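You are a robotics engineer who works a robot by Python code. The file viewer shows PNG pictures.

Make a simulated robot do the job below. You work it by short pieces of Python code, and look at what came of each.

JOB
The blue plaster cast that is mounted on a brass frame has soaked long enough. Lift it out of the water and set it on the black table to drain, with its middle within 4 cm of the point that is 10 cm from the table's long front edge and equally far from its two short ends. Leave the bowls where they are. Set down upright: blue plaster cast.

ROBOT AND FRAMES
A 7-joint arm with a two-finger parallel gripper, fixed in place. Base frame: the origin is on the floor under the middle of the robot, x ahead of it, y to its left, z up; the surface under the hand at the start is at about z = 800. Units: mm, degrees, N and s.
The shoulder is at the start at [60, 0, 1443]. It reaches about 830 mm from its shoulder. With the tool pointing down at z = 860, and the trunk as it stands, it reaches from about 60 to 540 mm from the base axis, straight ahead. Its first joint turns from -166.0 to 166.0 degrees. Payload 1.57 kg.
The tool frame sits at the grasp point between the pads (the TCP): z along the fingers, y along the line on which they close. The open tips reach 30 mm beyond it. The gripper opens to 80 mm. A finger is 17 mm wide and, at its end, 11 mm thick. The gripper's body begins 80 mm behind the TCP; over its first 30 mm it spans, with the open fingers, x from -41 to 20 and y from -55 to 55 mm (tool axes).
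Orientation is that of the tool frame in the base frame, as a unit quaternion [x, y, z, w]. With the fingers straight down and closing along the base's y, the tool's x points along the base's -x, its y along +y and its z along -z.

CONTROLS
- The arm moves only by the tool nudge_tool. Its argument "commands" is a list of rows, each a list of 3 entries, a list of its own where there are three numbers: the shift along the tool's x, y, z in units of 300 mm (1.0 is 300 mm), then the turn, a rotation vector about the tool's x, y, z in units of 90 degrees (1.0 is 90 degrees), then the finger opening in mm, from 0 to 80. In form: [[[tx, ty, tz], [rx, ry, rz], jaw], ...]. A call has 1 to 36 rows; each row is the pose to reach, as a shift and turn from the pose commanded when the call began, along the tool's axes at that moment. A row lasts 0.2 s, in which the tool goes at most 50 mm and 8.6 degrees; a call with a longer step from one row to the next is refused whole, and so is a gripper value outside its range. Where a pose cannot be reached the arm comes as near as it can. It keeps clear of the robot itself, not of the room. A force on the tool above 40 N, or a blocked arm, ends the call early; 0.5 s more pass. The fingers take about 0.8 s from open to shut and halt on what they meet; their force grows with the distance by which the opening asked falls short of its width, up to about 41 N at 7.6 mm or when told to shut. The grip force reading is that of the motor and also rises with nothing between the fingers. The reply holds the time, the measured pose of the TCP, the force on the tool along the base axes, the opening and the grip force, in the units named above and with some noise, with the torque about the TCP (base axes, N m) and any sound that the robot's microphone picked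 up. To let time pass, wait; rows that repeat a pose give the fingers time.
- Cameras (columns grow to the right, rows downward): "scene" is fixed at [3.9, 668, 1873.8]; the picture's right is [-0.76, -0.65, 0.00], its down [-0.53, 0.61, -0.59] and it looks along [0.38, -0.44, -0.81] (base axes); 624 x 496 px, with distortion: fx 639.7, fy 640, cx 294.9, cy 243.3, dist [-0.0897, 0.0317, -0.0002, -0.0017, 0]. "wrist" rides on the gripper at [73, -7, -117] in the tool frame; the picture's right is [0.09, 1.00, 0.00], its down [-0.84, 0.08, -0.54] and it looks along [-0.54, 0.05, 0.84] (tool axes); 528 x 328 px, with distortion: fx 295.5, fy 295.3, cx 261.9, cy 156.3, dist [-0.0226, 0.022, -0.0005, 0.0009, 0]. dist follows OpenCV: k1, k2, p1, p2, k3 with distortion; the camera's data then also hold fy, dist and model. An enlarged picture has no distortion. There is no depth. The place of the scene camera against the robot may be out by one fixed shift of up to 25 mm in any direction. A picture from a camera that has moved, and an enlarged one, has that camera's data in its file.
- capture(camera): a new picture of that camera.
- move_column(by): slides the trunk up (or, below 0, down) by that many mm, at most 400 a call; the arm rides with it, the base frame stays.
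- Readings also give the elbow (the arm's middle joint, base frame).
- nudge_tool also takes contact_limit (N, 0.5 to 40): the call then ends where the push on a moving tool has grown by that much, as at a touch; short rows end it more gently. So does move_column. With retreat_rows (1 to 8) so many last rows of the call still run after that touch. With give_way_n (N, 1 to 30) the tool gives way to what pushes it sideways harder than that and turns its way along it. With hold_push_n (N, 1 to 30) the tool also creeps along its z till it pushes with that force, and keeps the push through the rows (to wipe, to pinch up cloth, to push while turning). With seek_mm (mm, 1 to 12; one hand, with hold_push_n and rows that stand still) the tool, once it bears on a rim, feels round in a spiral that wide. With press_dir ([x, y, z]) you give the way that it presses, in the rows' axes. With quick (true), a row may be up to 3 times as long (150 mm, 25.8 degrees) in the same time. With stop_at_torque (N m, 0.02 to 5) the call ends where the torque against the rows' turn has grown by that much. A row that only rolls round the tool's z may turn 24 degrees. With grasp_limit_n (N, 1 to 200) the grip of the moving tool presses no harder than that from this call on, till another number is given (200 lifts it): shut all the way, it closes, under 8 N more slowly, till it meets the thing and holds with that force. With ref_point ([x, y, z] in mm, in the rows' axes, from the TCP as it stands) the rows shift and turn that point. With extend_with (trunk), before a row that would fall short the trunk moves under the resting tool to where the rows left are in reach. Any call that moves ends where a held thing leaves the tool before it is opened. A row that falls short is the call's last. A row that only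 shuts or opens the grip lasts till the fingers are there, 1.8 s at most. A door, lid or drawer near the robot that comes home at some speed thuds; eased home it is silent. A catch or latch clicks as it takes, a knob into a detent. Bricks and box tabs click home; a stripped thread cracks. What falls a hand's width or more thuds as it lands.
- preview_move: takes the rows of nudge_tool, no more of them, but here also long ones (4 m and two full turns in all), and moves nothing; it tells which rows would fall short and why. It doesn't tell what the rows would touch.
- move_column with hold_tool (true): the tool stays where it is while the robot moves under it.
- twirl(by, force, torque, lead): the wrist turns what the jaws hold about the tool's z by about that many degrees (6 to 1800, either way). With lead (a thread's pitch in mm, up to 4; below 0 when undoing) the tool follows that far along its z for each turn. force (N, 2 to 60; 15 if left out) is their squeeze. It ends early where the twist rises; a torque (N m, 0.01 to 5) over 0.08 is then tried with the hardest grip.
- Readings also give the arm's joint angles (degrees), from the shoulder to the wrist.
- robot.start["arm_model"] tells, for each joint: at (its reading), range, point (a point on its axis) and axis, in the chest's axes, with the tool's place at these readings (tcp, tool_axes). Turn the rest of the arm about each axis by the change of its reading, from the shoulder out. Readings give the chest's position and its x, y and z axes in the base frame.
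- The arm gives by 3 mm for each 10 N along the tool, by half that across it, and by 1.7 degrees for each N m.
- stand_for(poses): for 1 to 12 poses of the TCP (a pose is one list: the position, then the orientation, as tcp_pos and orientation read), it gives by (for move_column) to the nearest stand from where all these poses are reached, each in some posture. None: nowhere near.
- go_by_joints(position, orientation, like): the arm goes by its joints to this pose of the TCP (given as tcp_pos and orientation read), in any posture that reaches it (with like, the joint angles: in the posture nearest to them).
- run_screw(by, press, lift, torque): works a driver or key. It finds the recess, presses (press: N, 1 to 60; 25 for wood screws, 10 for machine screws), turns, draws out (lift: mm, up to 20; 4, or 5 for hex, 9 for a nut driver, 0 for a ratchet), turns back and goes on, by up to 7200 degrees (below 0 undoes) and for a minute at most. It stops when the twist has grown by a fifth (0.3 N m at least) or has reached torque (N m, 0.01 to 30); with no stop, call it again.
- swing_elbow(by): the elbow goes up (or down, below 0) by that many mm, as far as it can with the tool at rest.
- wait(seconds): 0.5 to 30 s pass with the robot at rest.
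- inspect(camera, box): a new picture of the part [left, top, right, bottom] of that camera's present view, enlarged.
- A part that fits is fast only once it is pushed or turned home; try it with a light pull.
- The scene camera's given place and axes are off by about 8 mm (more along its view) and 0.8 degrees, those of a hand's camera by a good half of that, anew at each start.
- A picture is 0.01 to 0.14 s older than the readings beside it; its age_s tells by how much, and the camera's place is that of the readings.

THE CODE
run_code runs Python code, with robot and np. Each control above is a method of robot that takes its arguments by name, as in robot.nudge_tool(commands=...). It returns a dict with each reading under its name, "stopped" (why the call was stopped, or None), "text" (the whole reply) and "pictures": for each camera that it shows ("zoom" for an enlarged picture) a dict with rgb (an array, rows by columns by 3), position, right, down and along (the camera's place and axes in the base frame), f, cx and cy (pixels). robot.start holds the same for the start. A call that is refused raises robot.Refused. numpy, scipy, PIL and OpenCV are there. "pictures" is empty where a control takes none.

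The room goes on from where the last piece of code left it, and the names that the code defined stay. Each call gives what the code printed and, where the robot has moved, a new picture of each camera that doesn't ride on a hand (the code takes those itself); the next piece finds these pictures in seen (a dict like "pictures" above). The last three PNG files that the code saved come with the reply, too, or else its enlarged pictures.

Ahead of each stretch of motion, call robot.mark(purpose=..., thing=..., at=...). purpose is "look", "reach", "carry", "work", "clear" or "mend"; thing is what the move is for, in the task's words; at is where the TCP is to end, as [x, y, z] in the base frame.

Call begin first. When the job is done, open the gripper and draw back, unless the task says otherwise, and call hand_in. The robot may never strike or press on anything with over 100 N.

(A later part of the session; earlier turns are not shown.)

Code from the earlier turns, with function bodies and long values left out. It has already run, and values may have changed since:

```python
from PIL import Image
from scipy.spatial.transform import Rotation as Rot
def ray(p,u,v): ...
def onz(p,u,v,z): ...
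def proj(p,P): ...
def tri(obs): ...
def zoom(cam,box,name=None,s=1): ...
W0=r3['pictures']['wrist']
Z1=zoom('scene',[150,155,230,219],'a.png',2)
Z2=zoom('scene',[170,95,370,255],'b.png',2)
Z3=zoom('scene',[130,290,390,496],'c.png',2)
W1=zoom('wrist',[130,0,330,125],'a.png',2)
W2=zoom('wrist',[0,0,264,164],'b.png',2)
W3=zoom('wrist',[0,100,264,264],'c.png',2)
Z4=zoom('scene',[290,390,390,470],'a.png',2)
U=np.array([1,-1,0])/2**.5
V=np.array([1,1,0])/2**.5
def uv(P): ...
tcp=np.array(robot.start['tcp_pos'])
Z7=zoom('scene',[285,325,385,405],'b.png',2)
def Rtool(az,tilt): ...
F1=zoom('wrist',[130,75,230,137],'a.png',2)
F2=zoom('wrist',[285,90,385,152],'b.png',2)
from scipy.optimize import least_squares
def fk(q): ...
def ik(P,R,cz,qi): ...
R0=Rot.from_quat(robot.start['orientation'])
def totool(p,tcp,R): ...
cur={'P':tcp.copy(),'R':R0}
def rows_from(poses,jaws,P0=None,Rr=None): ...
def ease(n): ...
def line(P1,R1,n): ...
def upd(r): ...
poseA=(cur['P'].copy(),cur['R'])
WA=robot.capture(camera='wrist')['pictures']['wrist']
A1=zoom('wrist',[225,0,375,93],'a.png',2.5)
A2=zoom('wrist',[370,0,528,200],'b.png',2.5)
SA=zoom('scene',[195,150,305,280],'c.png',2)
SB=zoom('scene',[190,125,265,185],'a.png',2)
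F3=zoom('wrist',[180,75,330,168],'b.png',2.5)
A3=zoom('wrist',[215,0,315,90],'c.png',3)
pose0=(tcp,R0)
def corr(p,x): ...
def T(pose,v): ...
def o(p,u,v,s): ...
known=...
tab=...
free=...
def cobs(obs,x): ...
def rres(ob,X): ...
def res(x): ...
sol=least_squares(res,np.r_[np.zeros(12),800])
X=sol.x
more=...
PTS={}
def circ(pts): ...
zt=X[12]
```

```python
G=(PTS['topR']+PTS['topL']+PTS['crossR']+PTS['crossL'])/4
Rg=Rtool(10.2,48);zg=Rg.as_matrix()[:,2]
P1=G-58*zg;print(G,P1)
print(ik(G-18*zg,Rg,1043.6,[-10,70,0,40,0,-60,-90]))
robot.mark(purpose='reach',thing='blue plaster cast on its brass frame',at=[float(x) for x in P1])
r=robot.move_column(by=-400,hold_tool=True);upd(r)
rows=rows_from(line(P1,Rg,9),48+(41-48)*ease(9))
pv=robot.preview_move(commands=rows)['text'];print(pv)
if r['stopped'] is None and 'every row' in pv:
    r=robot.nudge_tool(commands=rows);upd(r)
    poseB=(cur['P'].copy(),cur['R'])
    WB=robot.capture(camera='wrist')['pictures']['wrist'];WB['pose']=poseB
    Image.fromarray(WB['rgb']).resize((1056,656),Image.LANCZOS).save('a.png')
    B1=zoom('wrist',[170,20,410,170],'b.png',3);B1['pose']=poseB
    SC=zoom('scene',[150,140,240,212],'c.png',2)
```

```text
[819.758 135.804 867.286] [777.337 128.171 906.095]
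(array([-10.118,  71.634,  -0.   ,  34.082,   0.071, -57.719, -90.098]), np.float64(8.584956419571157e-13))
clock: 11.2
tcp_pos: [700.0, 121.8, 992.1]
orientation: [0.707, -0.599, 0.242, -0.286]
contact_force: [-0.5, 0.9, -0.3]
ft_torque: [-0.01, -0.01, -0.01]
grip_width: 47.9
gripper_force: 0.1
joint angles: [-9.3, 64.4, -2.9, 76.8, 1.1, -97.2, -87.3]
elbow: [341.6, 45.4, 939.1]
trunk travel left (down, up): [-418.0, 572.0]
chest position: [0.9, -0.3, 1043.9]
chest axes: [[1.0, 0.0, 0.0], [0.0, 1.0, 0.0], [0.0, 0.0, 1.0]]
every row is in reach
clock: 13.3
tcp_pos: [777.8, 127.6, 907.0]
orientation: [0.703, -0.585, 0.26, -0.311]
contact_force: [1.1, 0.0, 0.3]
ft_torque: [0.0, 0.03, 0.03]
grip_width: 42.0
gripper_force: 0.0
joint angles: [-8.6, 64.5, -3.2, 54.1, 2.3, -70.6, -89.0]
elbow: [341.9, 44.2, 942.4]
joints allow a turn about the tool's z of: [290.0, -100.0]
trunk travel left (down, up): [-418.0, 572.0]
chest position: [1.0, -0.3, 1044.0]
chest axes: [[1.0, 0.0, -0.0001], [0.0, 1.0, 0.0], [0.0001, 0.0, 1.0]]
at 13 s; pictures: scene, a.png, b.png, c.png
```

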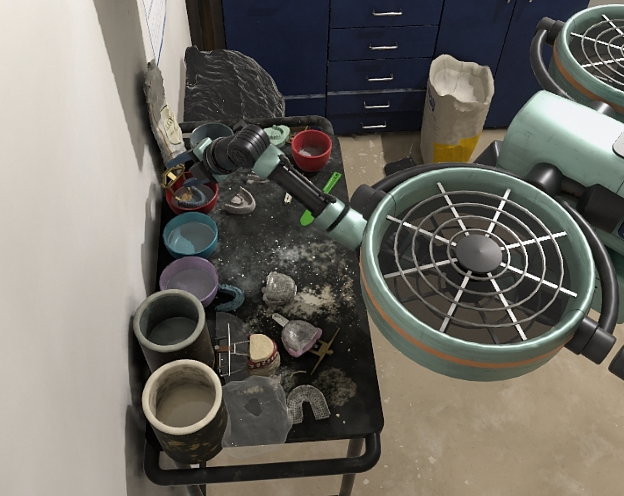

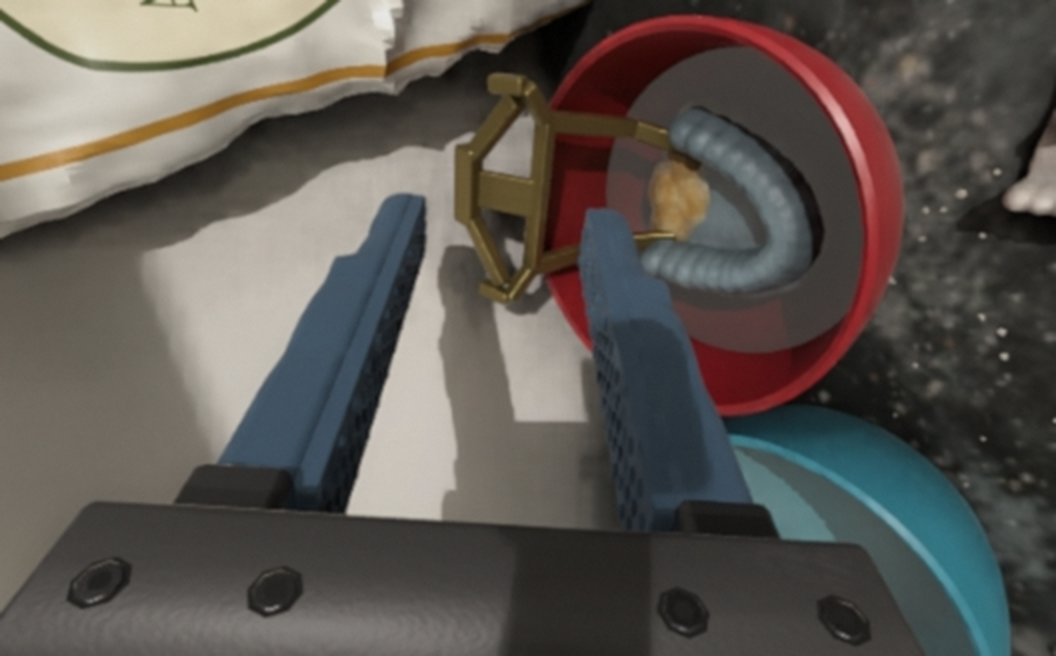

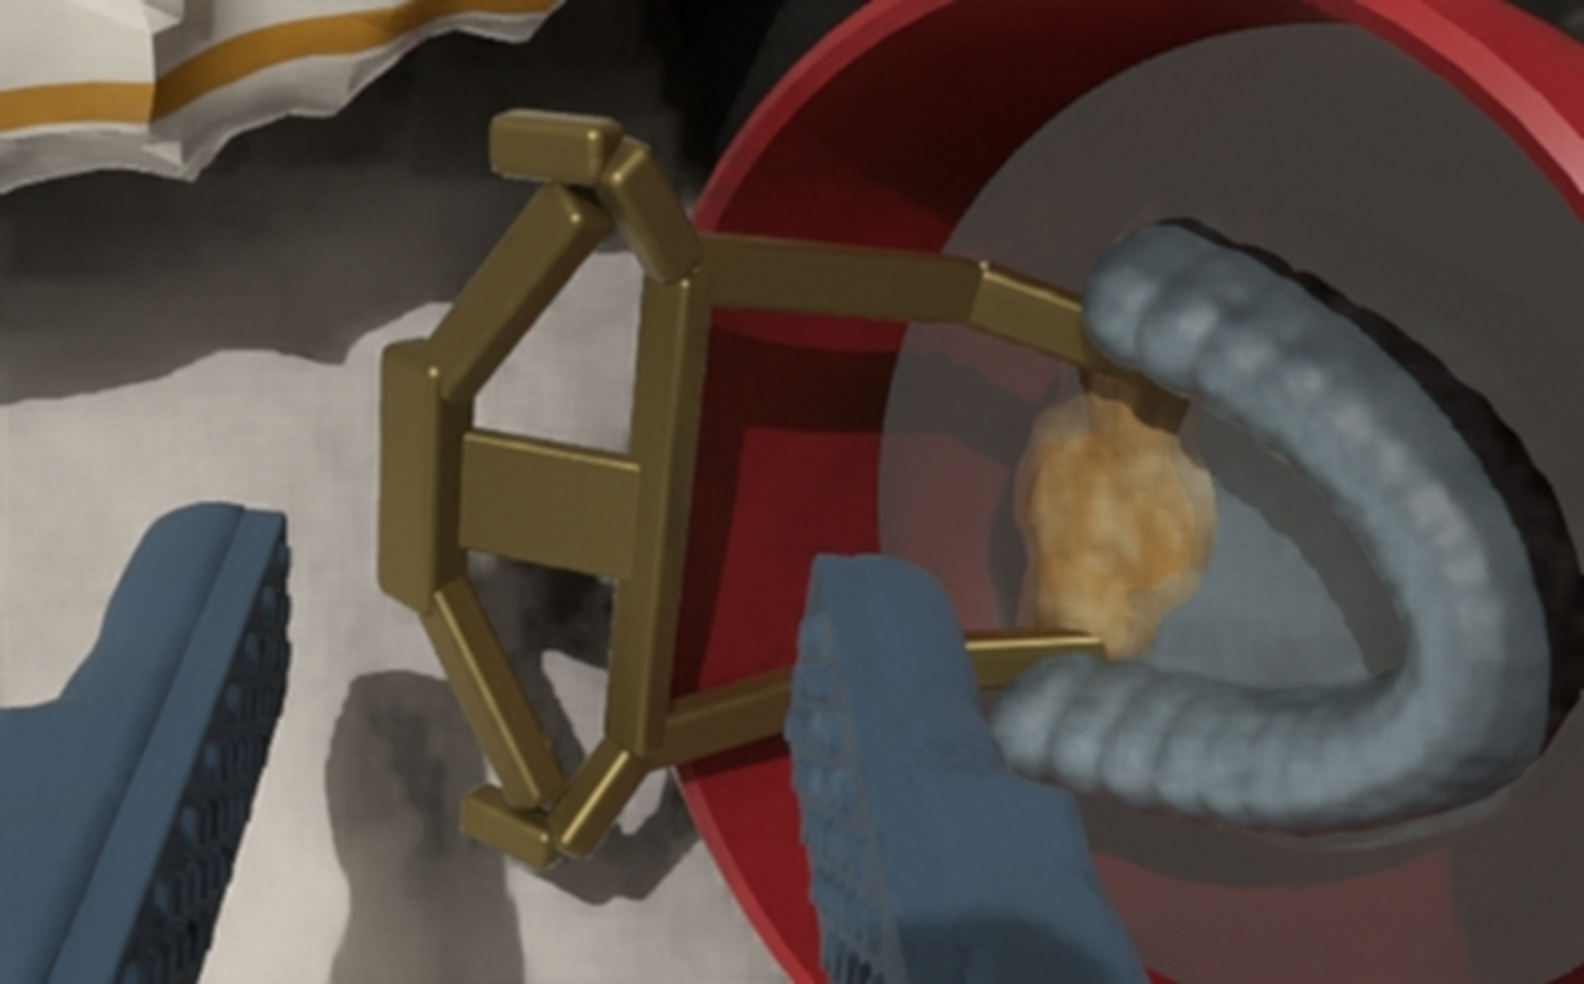

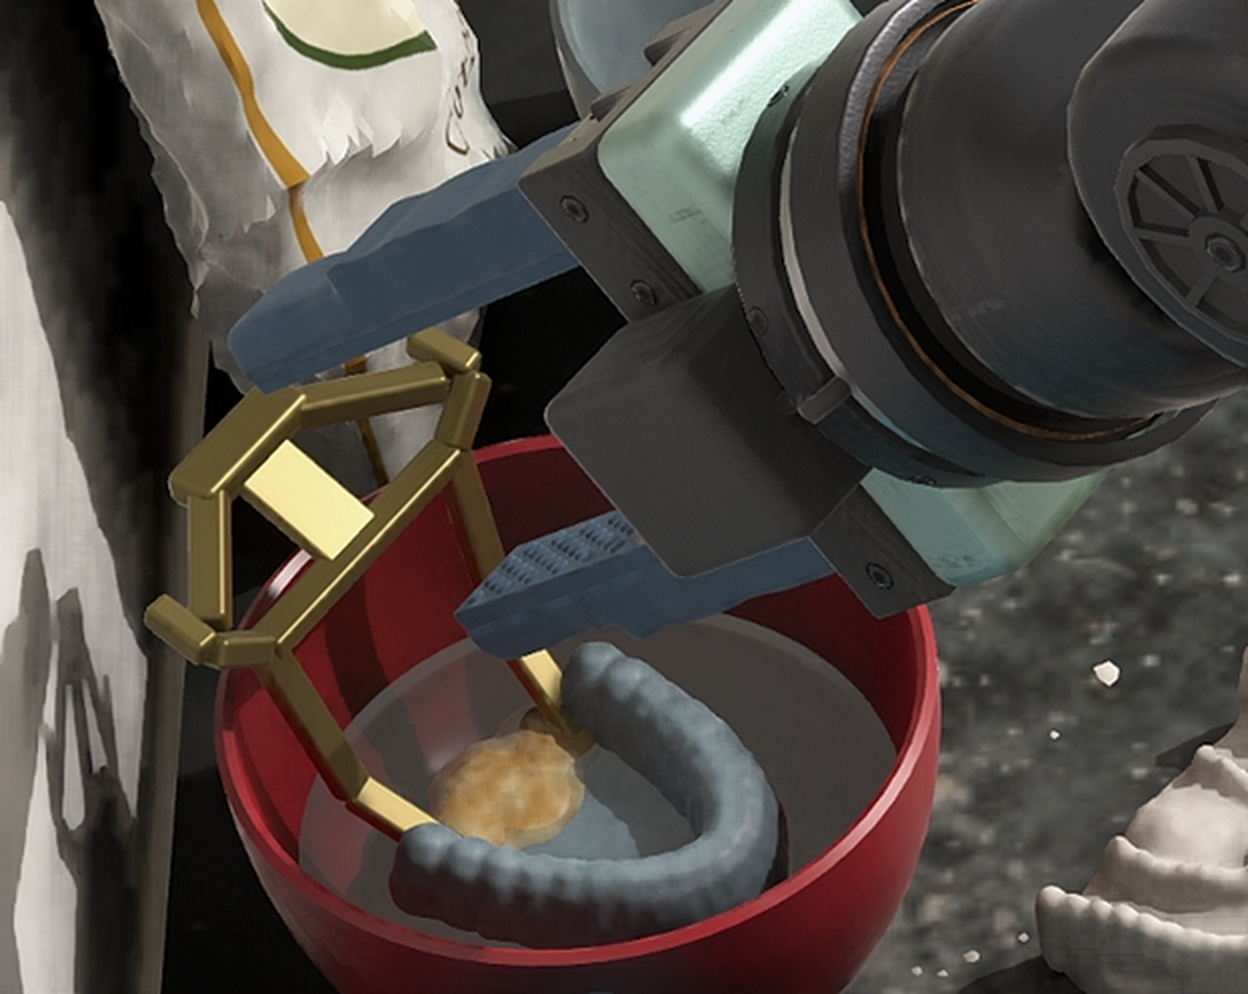

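```python
known+=[(o(SC,455,613,2),T(poseB,[-8.3,21,30])),(o(SC,268,394,2),T(poseB,[-8.3,-21,30]))]
free['kneeR1'].append(o(B1,984,265,3));free['kneeR2'].append(o(B1,971,320,3));free['pinR'].append(o(B1,555,146,3));free['pinL'].append(o(B1,509,826,3))
more['topR'].append(o(B1,417,372,3));more['topL'].append(o(B1,412,588,3));more['crossR'].append(o(B1,675,280,3));more['crossL'].append(o(B1,638,745,3))
for k,c in zip(['plateTR','plateBR','plateTL','plateBL'],[(468,434),(638,466),(460,545),(630,579)]):
    more[k].append(o(B1,*c,3))
free['plateBR']=more.pop('plateBR')
sol=least_squares(res,X,loss='soft_l1');X=sol.x;print(X,sol.cost,np.abs(sol.fun).max())
for k,obs in {**free,**more}.items():
    P,e=tri(cobs(obs,X));PTS[k]=P;print(k,P.round(1),np.round(e,1),'tool',poseB[1].inv().apply(P-poseB[0]).round(1))
Bt=totool(corr(B1,X),*poseB)
def onx(p,u,v,x=0):
    oo,d=ray(p,u,v);return oo+d*(x-oo[0])/d[0]
print('far edge',onz(Bt,380/3,470/3,63),'near edge',onz(Bt,690/3,520/3,58))
G=(PTS['topR']+PTS['topL']+PTS['crossR']+PTS['crossL'])/4;print(G,poseB[1].inv().apply(G-poseB[0]))
for z in [845,848,851,855]:
    print(z,circ(np.array([onz(corr(Z1,X),u/2,v/2,z) for u,v in [(238,570),(1057,520),(690,252),(600,855),(330,770),(950,740),(940,325)]])),circ(np.array([onz(corr(A2,X),u/2.5,v/2.5,z) for u,v in [(245,0),(210,320),(300,440),(430,466),(550,400),(610,200),(565,10)]])))
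print('wall',uv(onz(corr(Z1,X),85,495,X[12])),uv(onz(corr(Z1,X),72,495,X[12])))
Pg=G-17*zg
print('far finger corner',uv(Pg+Rg.apply([-8.3,-30,28])),'near finger',Pg+Rg.apply([0,21,30]))
```

```text
[ -0.871  -1.42  -21.151  -1.129  -1.261   0.407  -4.37    6.972  -0.487
   0.456  -0.02   -0.161 795.495] 36.23385290094717 3.4677069625564156
kneeR1 [807.4 109.6 829.7] [0.3 0.8 1. ] tool [22.9 40.  71.1]
kneeR2 [806.  114.3 831.1] [0.2 0.6 0.7] tool [18.1 39.3 69.8]
kneeL1 [799.4 148.9 830.3] [0.1 0.1] tool [-17.2  40.   70.1]
kneeL2 [797.6 153.4 830.4] [0.2 0.2] tool [-21.9  40.5  69.3]
pinR [824.3 101.9 872.7] [0.1 0.7 0.6] tool [33.6 -2.1 53.5]
pinL [811.9 168.  871.6] [0.2 0.7 0.8] tool [-33.7  -1.2  54. ]
plateBR [813.8 128.4 864. ] [0.1 0.6 0.7] tool [ 5.7  8.  55.2]
topR [833.  126.8 875.7] [0.3 0.7 0.9] tool [ 10.8 -13.2  61.2]
topL [829.4 148.6 875.1] [0.2 0.9 0.7] tool [-11.4 -13.   61.8]
crossR [814.8 110.4 863.8] [0.6 0.4 0.9] tool [23.5  9.7 53.8]
crossL [806.3 156.5 862.2] [0.2 0.4 0.5] tool [-23.3  10.8  54.7]
plateTR [828.2 131.4 872.6] [0.1 0.8 0.7] tool [ 5.4 -8.3 60.4]
plateTL [826.  142.4 872.6] [0.3 0.7 0.9] tool [-5.9 -8.2 60.2]
plateBL [811.6 139.3 863.8] [0.  0.5 0.5] tool [-5.5  8.2 55.2]
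archR [793.2 107.2 827. ] [0.4 0.4] tool [22.7 51.6 62.2]
archL [785.5 150.7 826.4] [0.4 0.4] tool [-21.5  51.8  62.8]
front [747.4 120.2 830.5] [0.3 0.3] tool [ 1.7 77.7 28.2]
wax [789.6 130.1 819.7] [0.7 0.7] tool [-0.5 56.6 67.6]
far edge [  0.125 -17.323  63.   ] near edge [-0.085 13.09  58.   ]
[820.884 135.574 869.192] [-0.109 -1.415 57.856]
845 (array([776.556, 122.986]), np.float64(56.21153925754778)) (array([775.57 , 127.081]), np.float64(57.05798247255491))
848 (array([774.253, 124.604]), np.float64(56.0441847421423)) (array([773.681, 125.958]), np.float64(56.318592027452404))
851 (array([771.95 , 126.223]), np.float64(55.87683022674799)) (array([771.792, 124.835]), np.float64(55.579201582352596))
855 (array([768.879, 128.38 ]), np.float64(55.653690872883296)) (array([769.273, 123.338]), np.float64(54.5933476555462))
wall [428.962 708.07  795.495] [429.214 711.693 795.495]
far finger corner [493.894 704.251 884.126] near finger [816.563 134.796 844.887]
at 13 s; pictures: none, as the robot has not moved
```

```python
Pg=P1+Rg.apply([0,-1.3,42.5])
cur['P']=P1.copy();cur['R']=Rg
robot.mark(purpose='reach',thing='brass frame of the blue plaster cast',at=[float(x) for x in Pg])
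rows=rows_from(line(Pg,Rg,7),[41]*7)
pv=robot.preview_move(commands=rows)['text'];print(pv)
if 'every row' in pv:
    r=robot.nudge_tool(commands=rows,contact_limit=5);upd(r)
    poseC=(cur['P'].copy(),cur['R'])
    C1=zoom('wrist',[170,40,410,190],'b.png',3);C1['pose']=poseC
    SD=zoom('scene',[150,140,240,212],'c.png',2)
```

```text
every row is in reach
clock: 15.6
tcp_pos: [808.6, 133.2, 878.6]
orientation: [0.703, -0.584, 0.26, -0.312]
contact_force: [-0.5, 0.1, -0.1]
ft_torque: [-0.01, 0.01, -0.03]
grip_width: 42.0
gripper_force: 0.1
joint angles: [-9.2, 73.5, -3.3, 30.6, 2.7, -56.1, -89.4]
elbow: [351.6, 48.2, 989.3]
joints allow a turn about the tool's z of: [280.0, -90.0]
trunk travel left (down, up): [-418.0, 572.0]
chest position: [0.9, -0.3, 1044.0]
chest axes: [[1.0, 0.0, 0.0], [0.0, 1.0, 0.0], [0.0, 0.0, 1.0]]
at 16 s; pictures: scene, b.png, c.png
```

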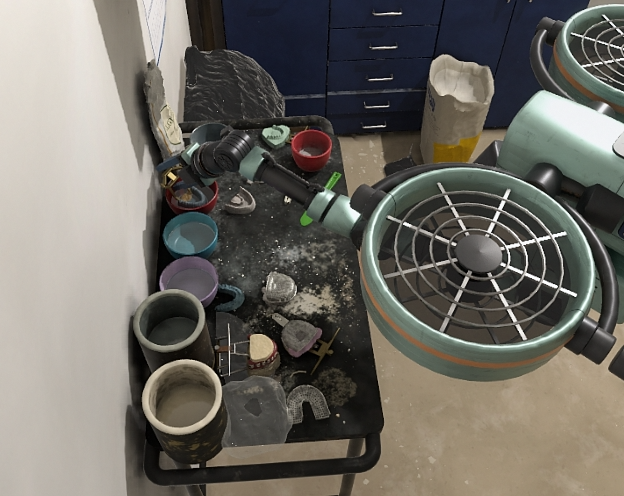

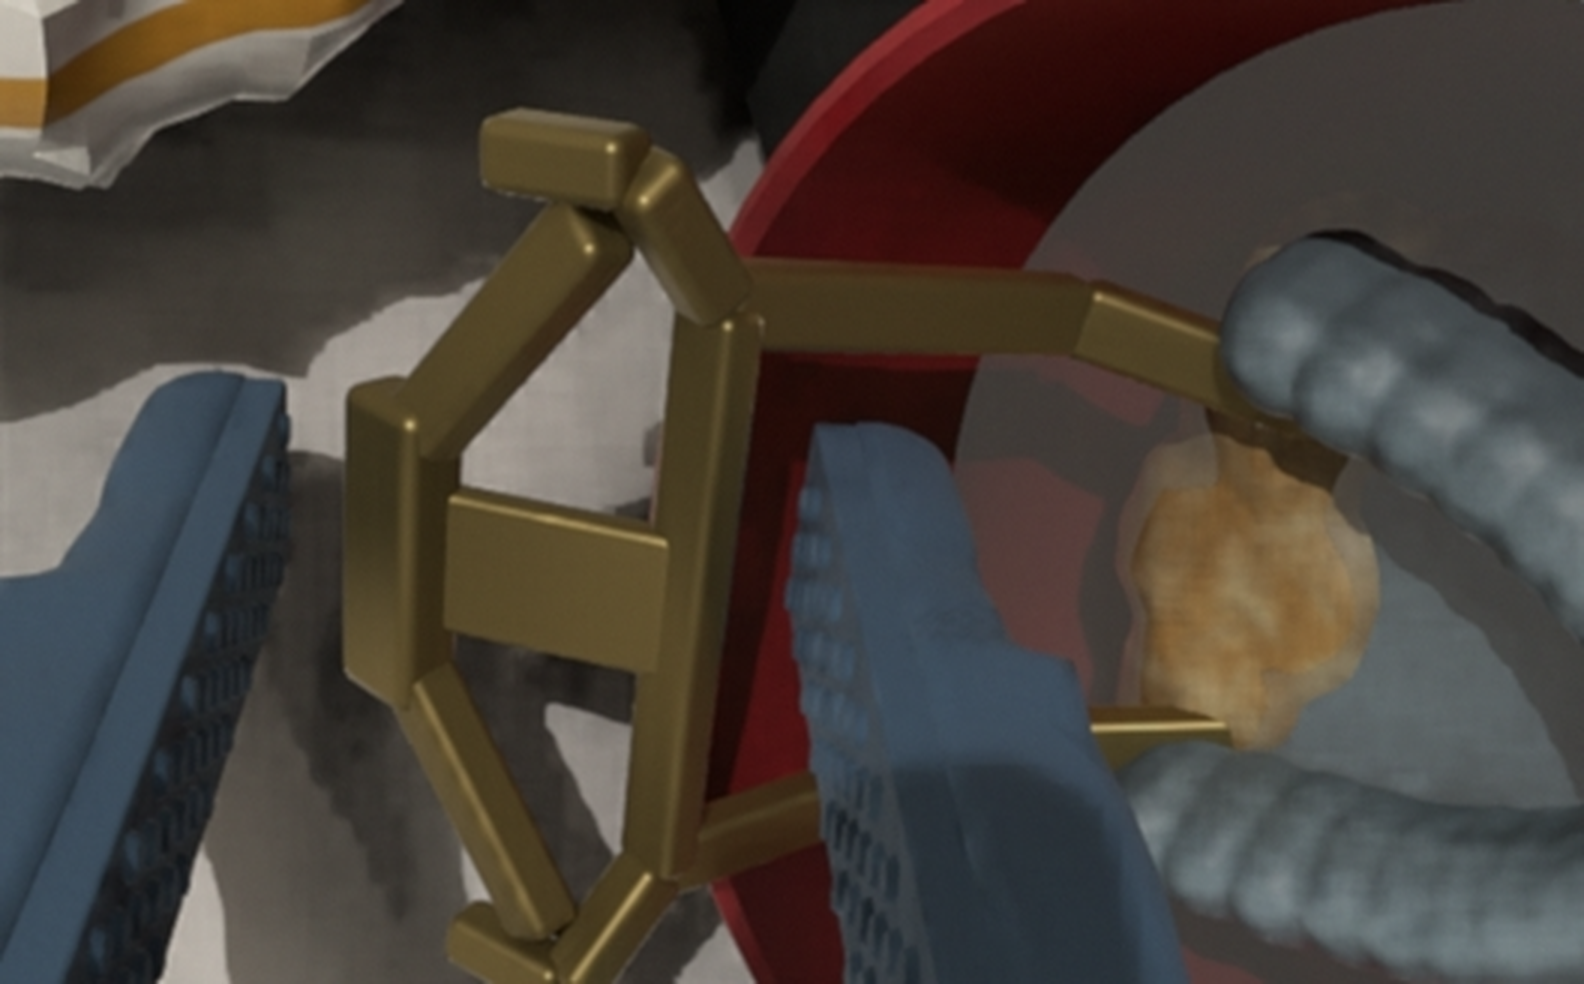

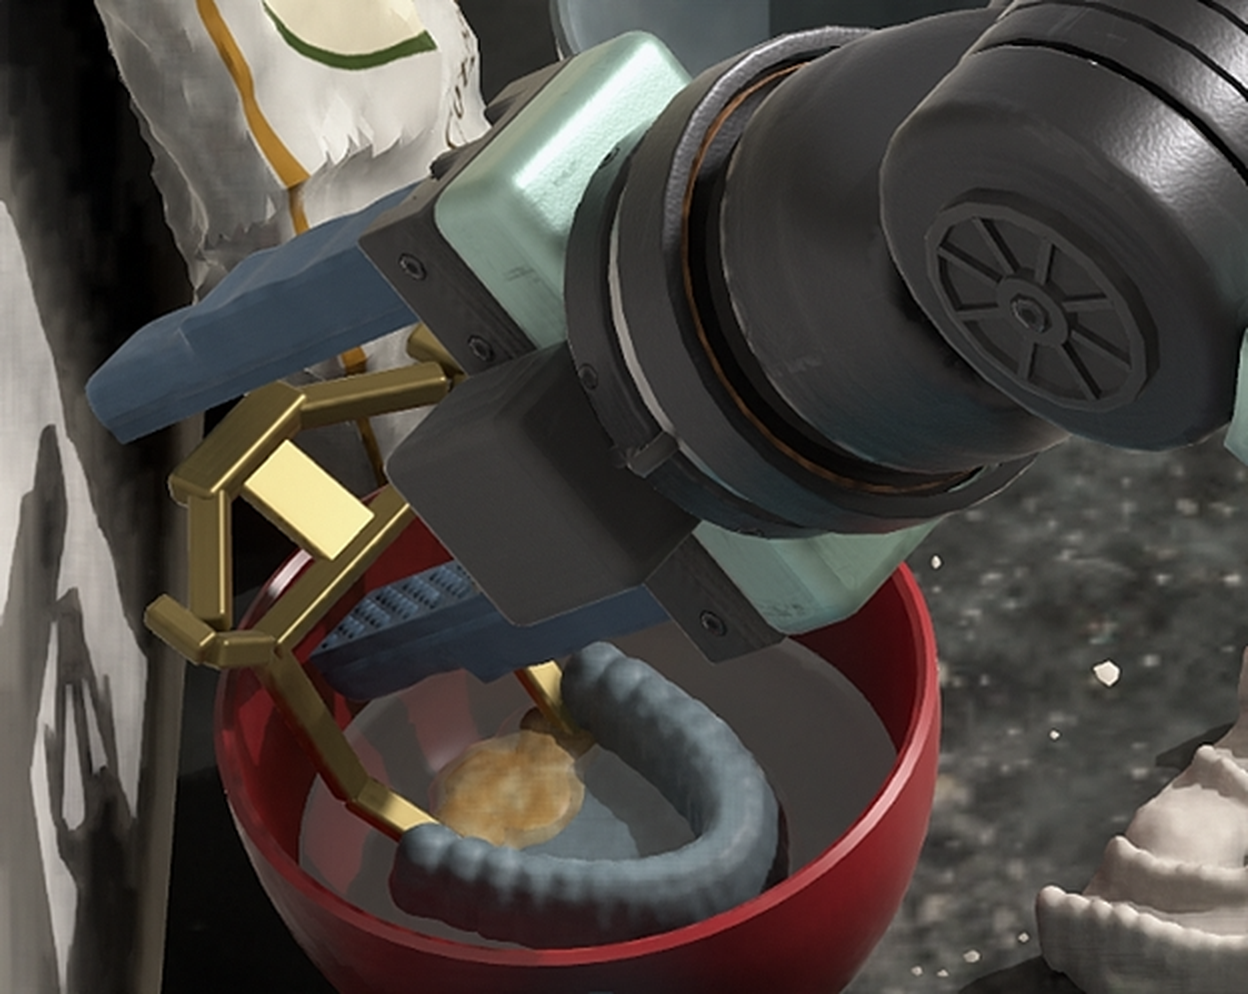

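```python
r=robot.nudge_tool(commands=[[[0,0,0],[0,0,0],0]],grasp_limit_n=18);upd(r)
poseD=(cur['P'].copy(),cur['R'])
D1=zoom('wrist',[170,40,410,190],'b.png',3);D1['pose']=poseD
SE=zoom('scene',[150,140,240,212],'c.png',2)
```

```text
clock: 16.9
tcp_pos: [808.6, 133.3, 878.8]
orientation: [0.703, -0.584, 0.26, -0.312]
contact_force: [-0.1, 0.7, -0.2]
mean force: [-0.13, -0.01, 0.08]
ft_torque: [0.01, -0.02, 0.02]
grip_width: 30.4
gripper_force: 14.5
joint angles: [-9.2, 73.4, -3.3, 30.6, 2.7, -56.2, -89.4]
elbow: [351.6, 48.2, 989.3]
joints allow a turn about the tool's z of: [280.0, -90.0]
trunk travel left (down, up): [-418.0, 572.0]
chest position: [0.9, -0.3, 1044.0]
chest axes: [[1.0, 0.0, 0.0], [0.0, 1.0, 0.0], [0.0, 0.0, 1.0]]
at 17 s; pictures: scene, b.png, c.png
```

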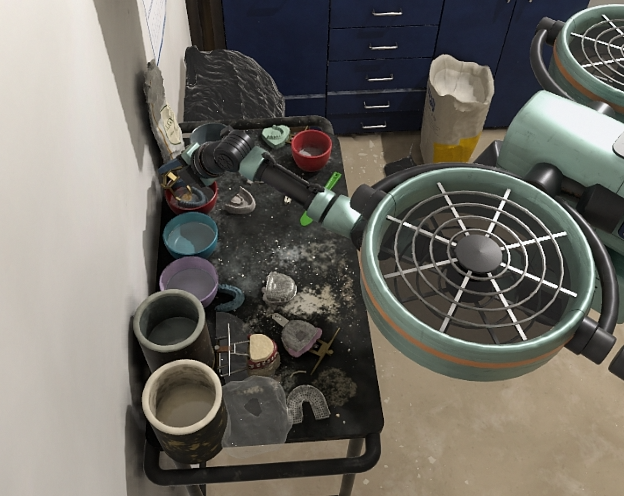

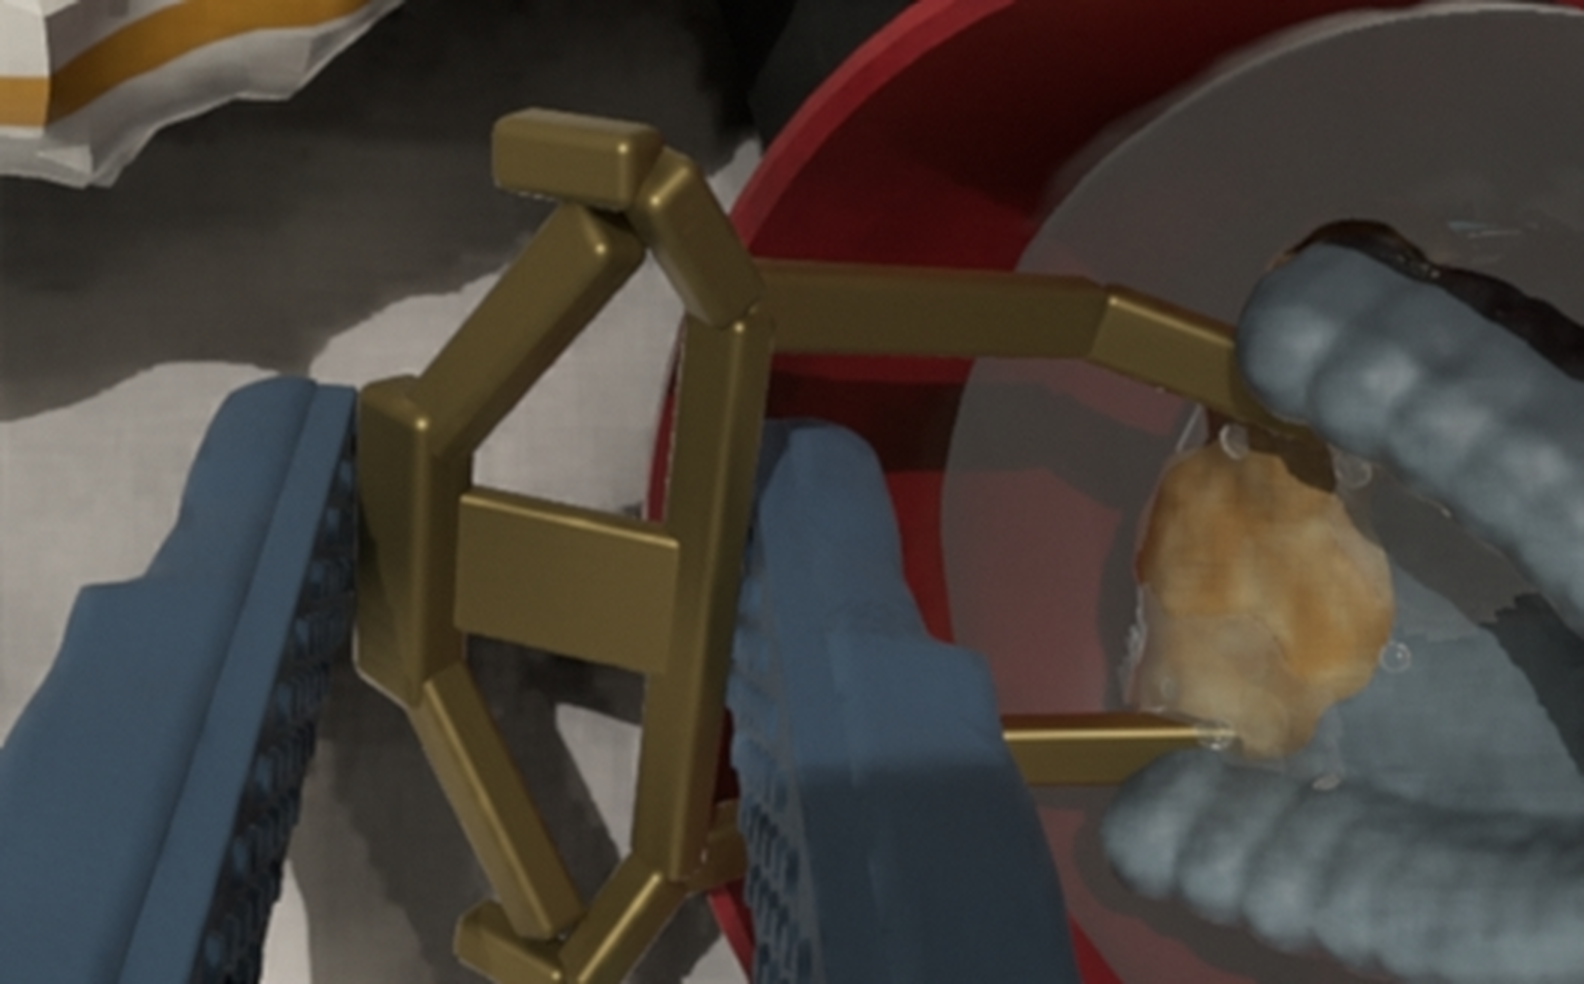

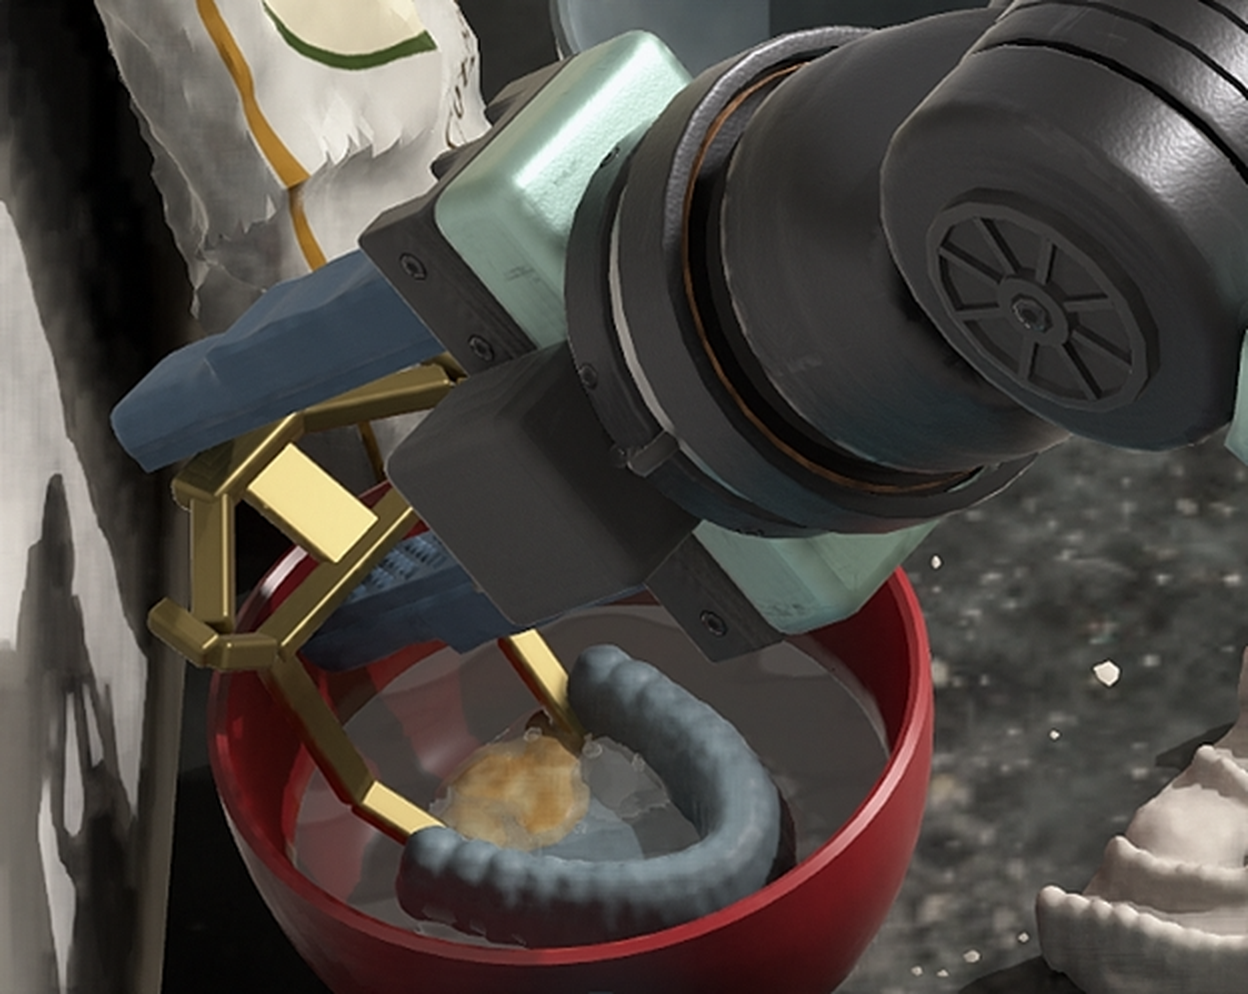

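```python
zt=X[12]
vf=np.mean([uv(onz(corr(Z3,X),1127/2,30,zt))[1],uv(onz(corr(Z2,X),581,482.5,zt))[1]])
un=np.mean([uv(onz(corr(Z4,X),u/2,v/2,zt))[0] for u,v in [(1000,531),(100,595)]])
uf=np.mean([uv(onz(corr(Z2,X),u/2,v/2,zt))[0] for u,v in [(570,244),(945,226)]])
TG=U*(un+uf)/2+V*(vf+100);TG[2]=zt;print(vf,un,uf,TG)
robot.mark(purpose='carry',thing='blue plaster cast',at=[float(x) for x in cur['P']+[0,0,100]])
r=robot.move_column(by=100,contact_limit=8);upd(r)
poseE=(cur['P'].copy(),cur['R'])
E1=zoom('wrist',[170,40,410,190]);E1['pose']=poseE
E2=zoom('wrist',[200,30,500,216],'b.png',3);E2['pose']=poseE
SF=zoom('scene',[140,115,260,225],'c.png',2)
```

```text
295.6706447018286 -74.95118137245888 680.1519794444902 [493.752  65.811 795.495]
clock: 24.1
tcp_pos: [809.6, 133.8, 979.4]
orientation: [0.701, -0.585, 0.261, -0.312]
contact_force: [-0.2, 0.5, -1.8]
ft_torque: [0.0, 0.01, 0.01]
grip_width: 31.3
gripper_force: 16.1
joint angles: [-9.4, 73.7, -2.7, 30.4, 2.2, -56.1, -89.5]
elbow: [350.9, 46.8, 1087.1]
trunk travel left (down, up): [-518.0, 472.0]
chest position: [-0.8, 0.3, 1141.9]
chest axes: [[1.0, 0.0, -0.0001], [0.0, 1.0, 0.0], [0.0001, 0.0, 1.0]]
at 25 s; pictures: scene, b.png, c.png
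```

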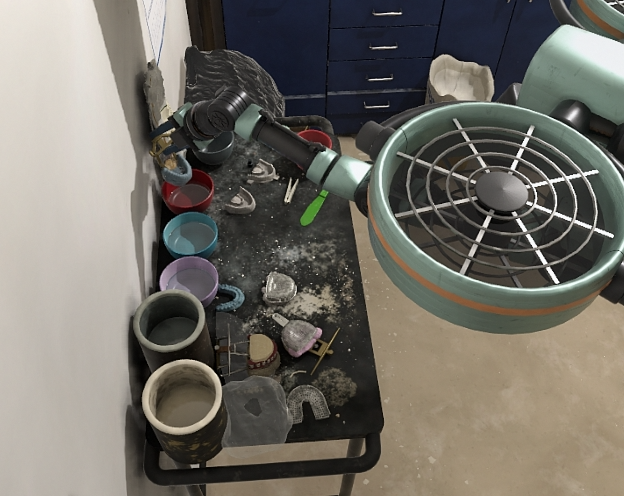

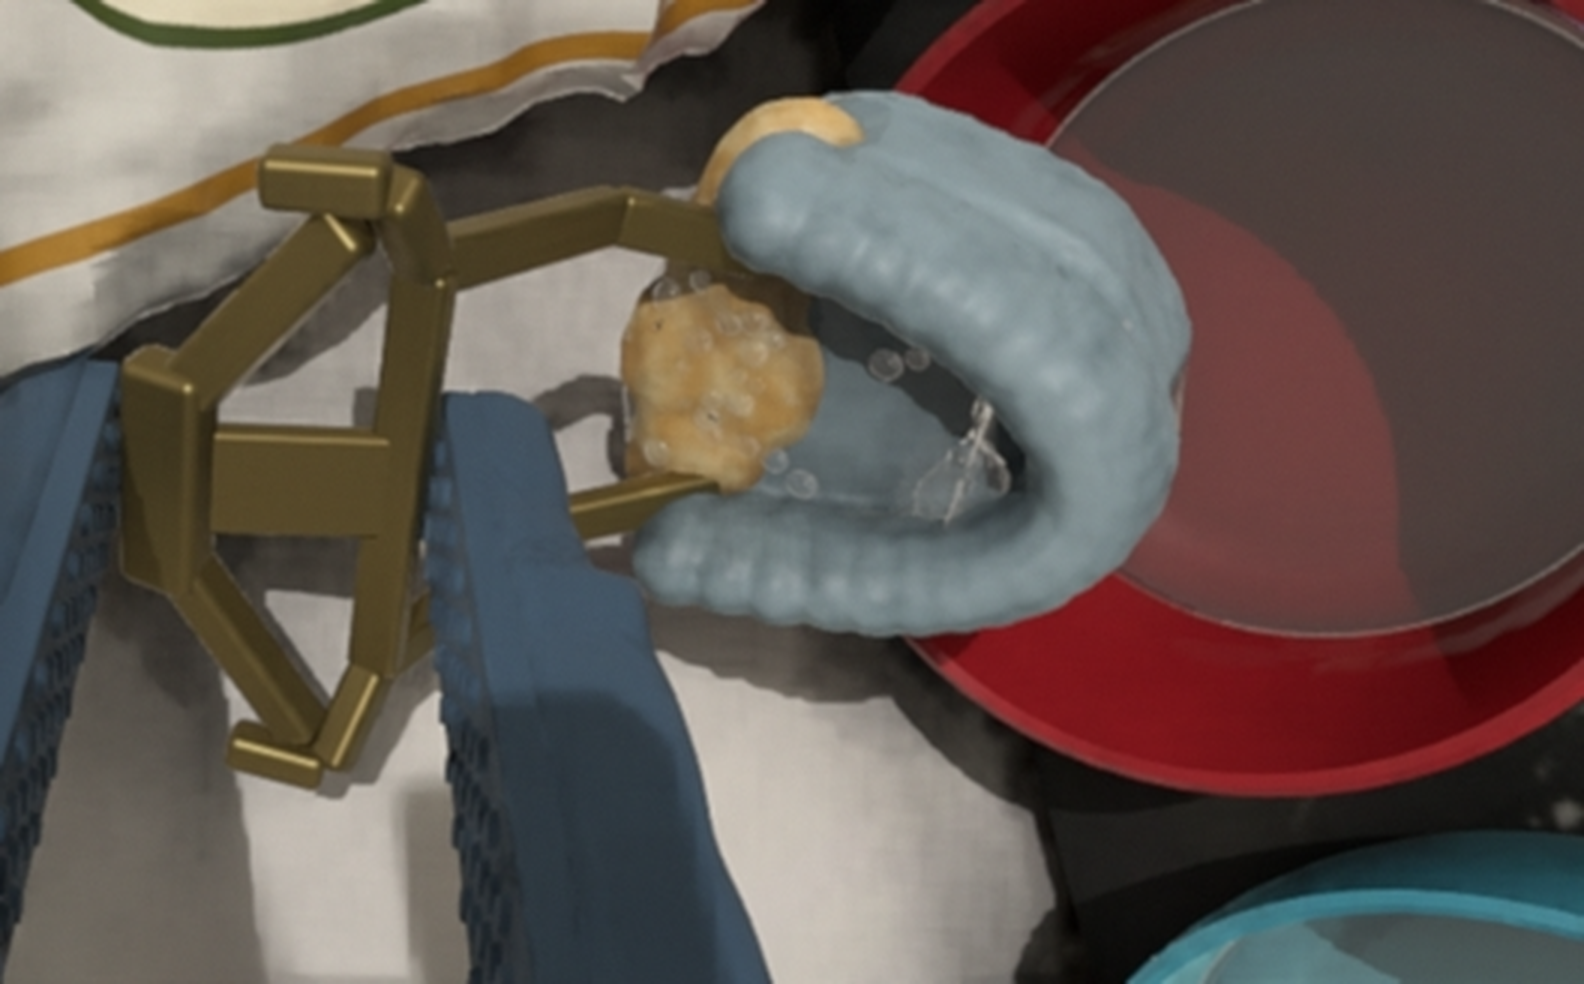

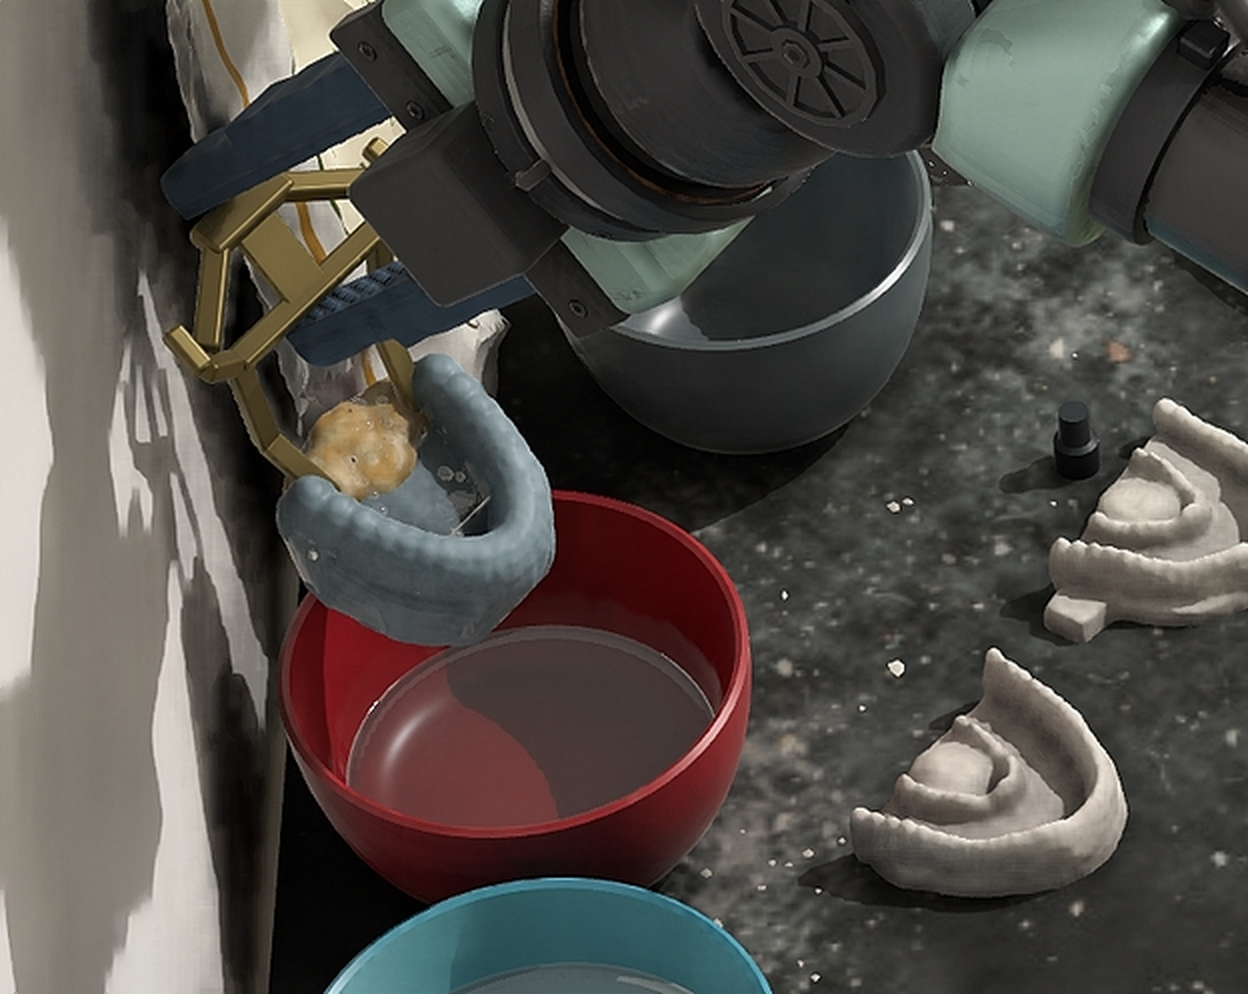

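```python
rr=robot.inspect(camera='wrist',box=[170,40,410,190]);E3=rr['pictures']['zoom'];E3['pose']=poseE;print(rr['text'],rr.keys())
Image.fromarray(E1['rgb']).resize((1584,984),Image.BICUBIC).save('a.png',compress_level=1)
Image.fromarray(E3['rgb']).resize((1584,984),Image.BICUBIC).save('b.png',compress_level=1)
```

```text
2.18 times; it has an f, cx and cy of its own dict_keys(['stopped', 'text', '2.18 times; it has an f, cx and cy of its own', 'pictures'])
at 27 s; pictures: a.png, b.png
```

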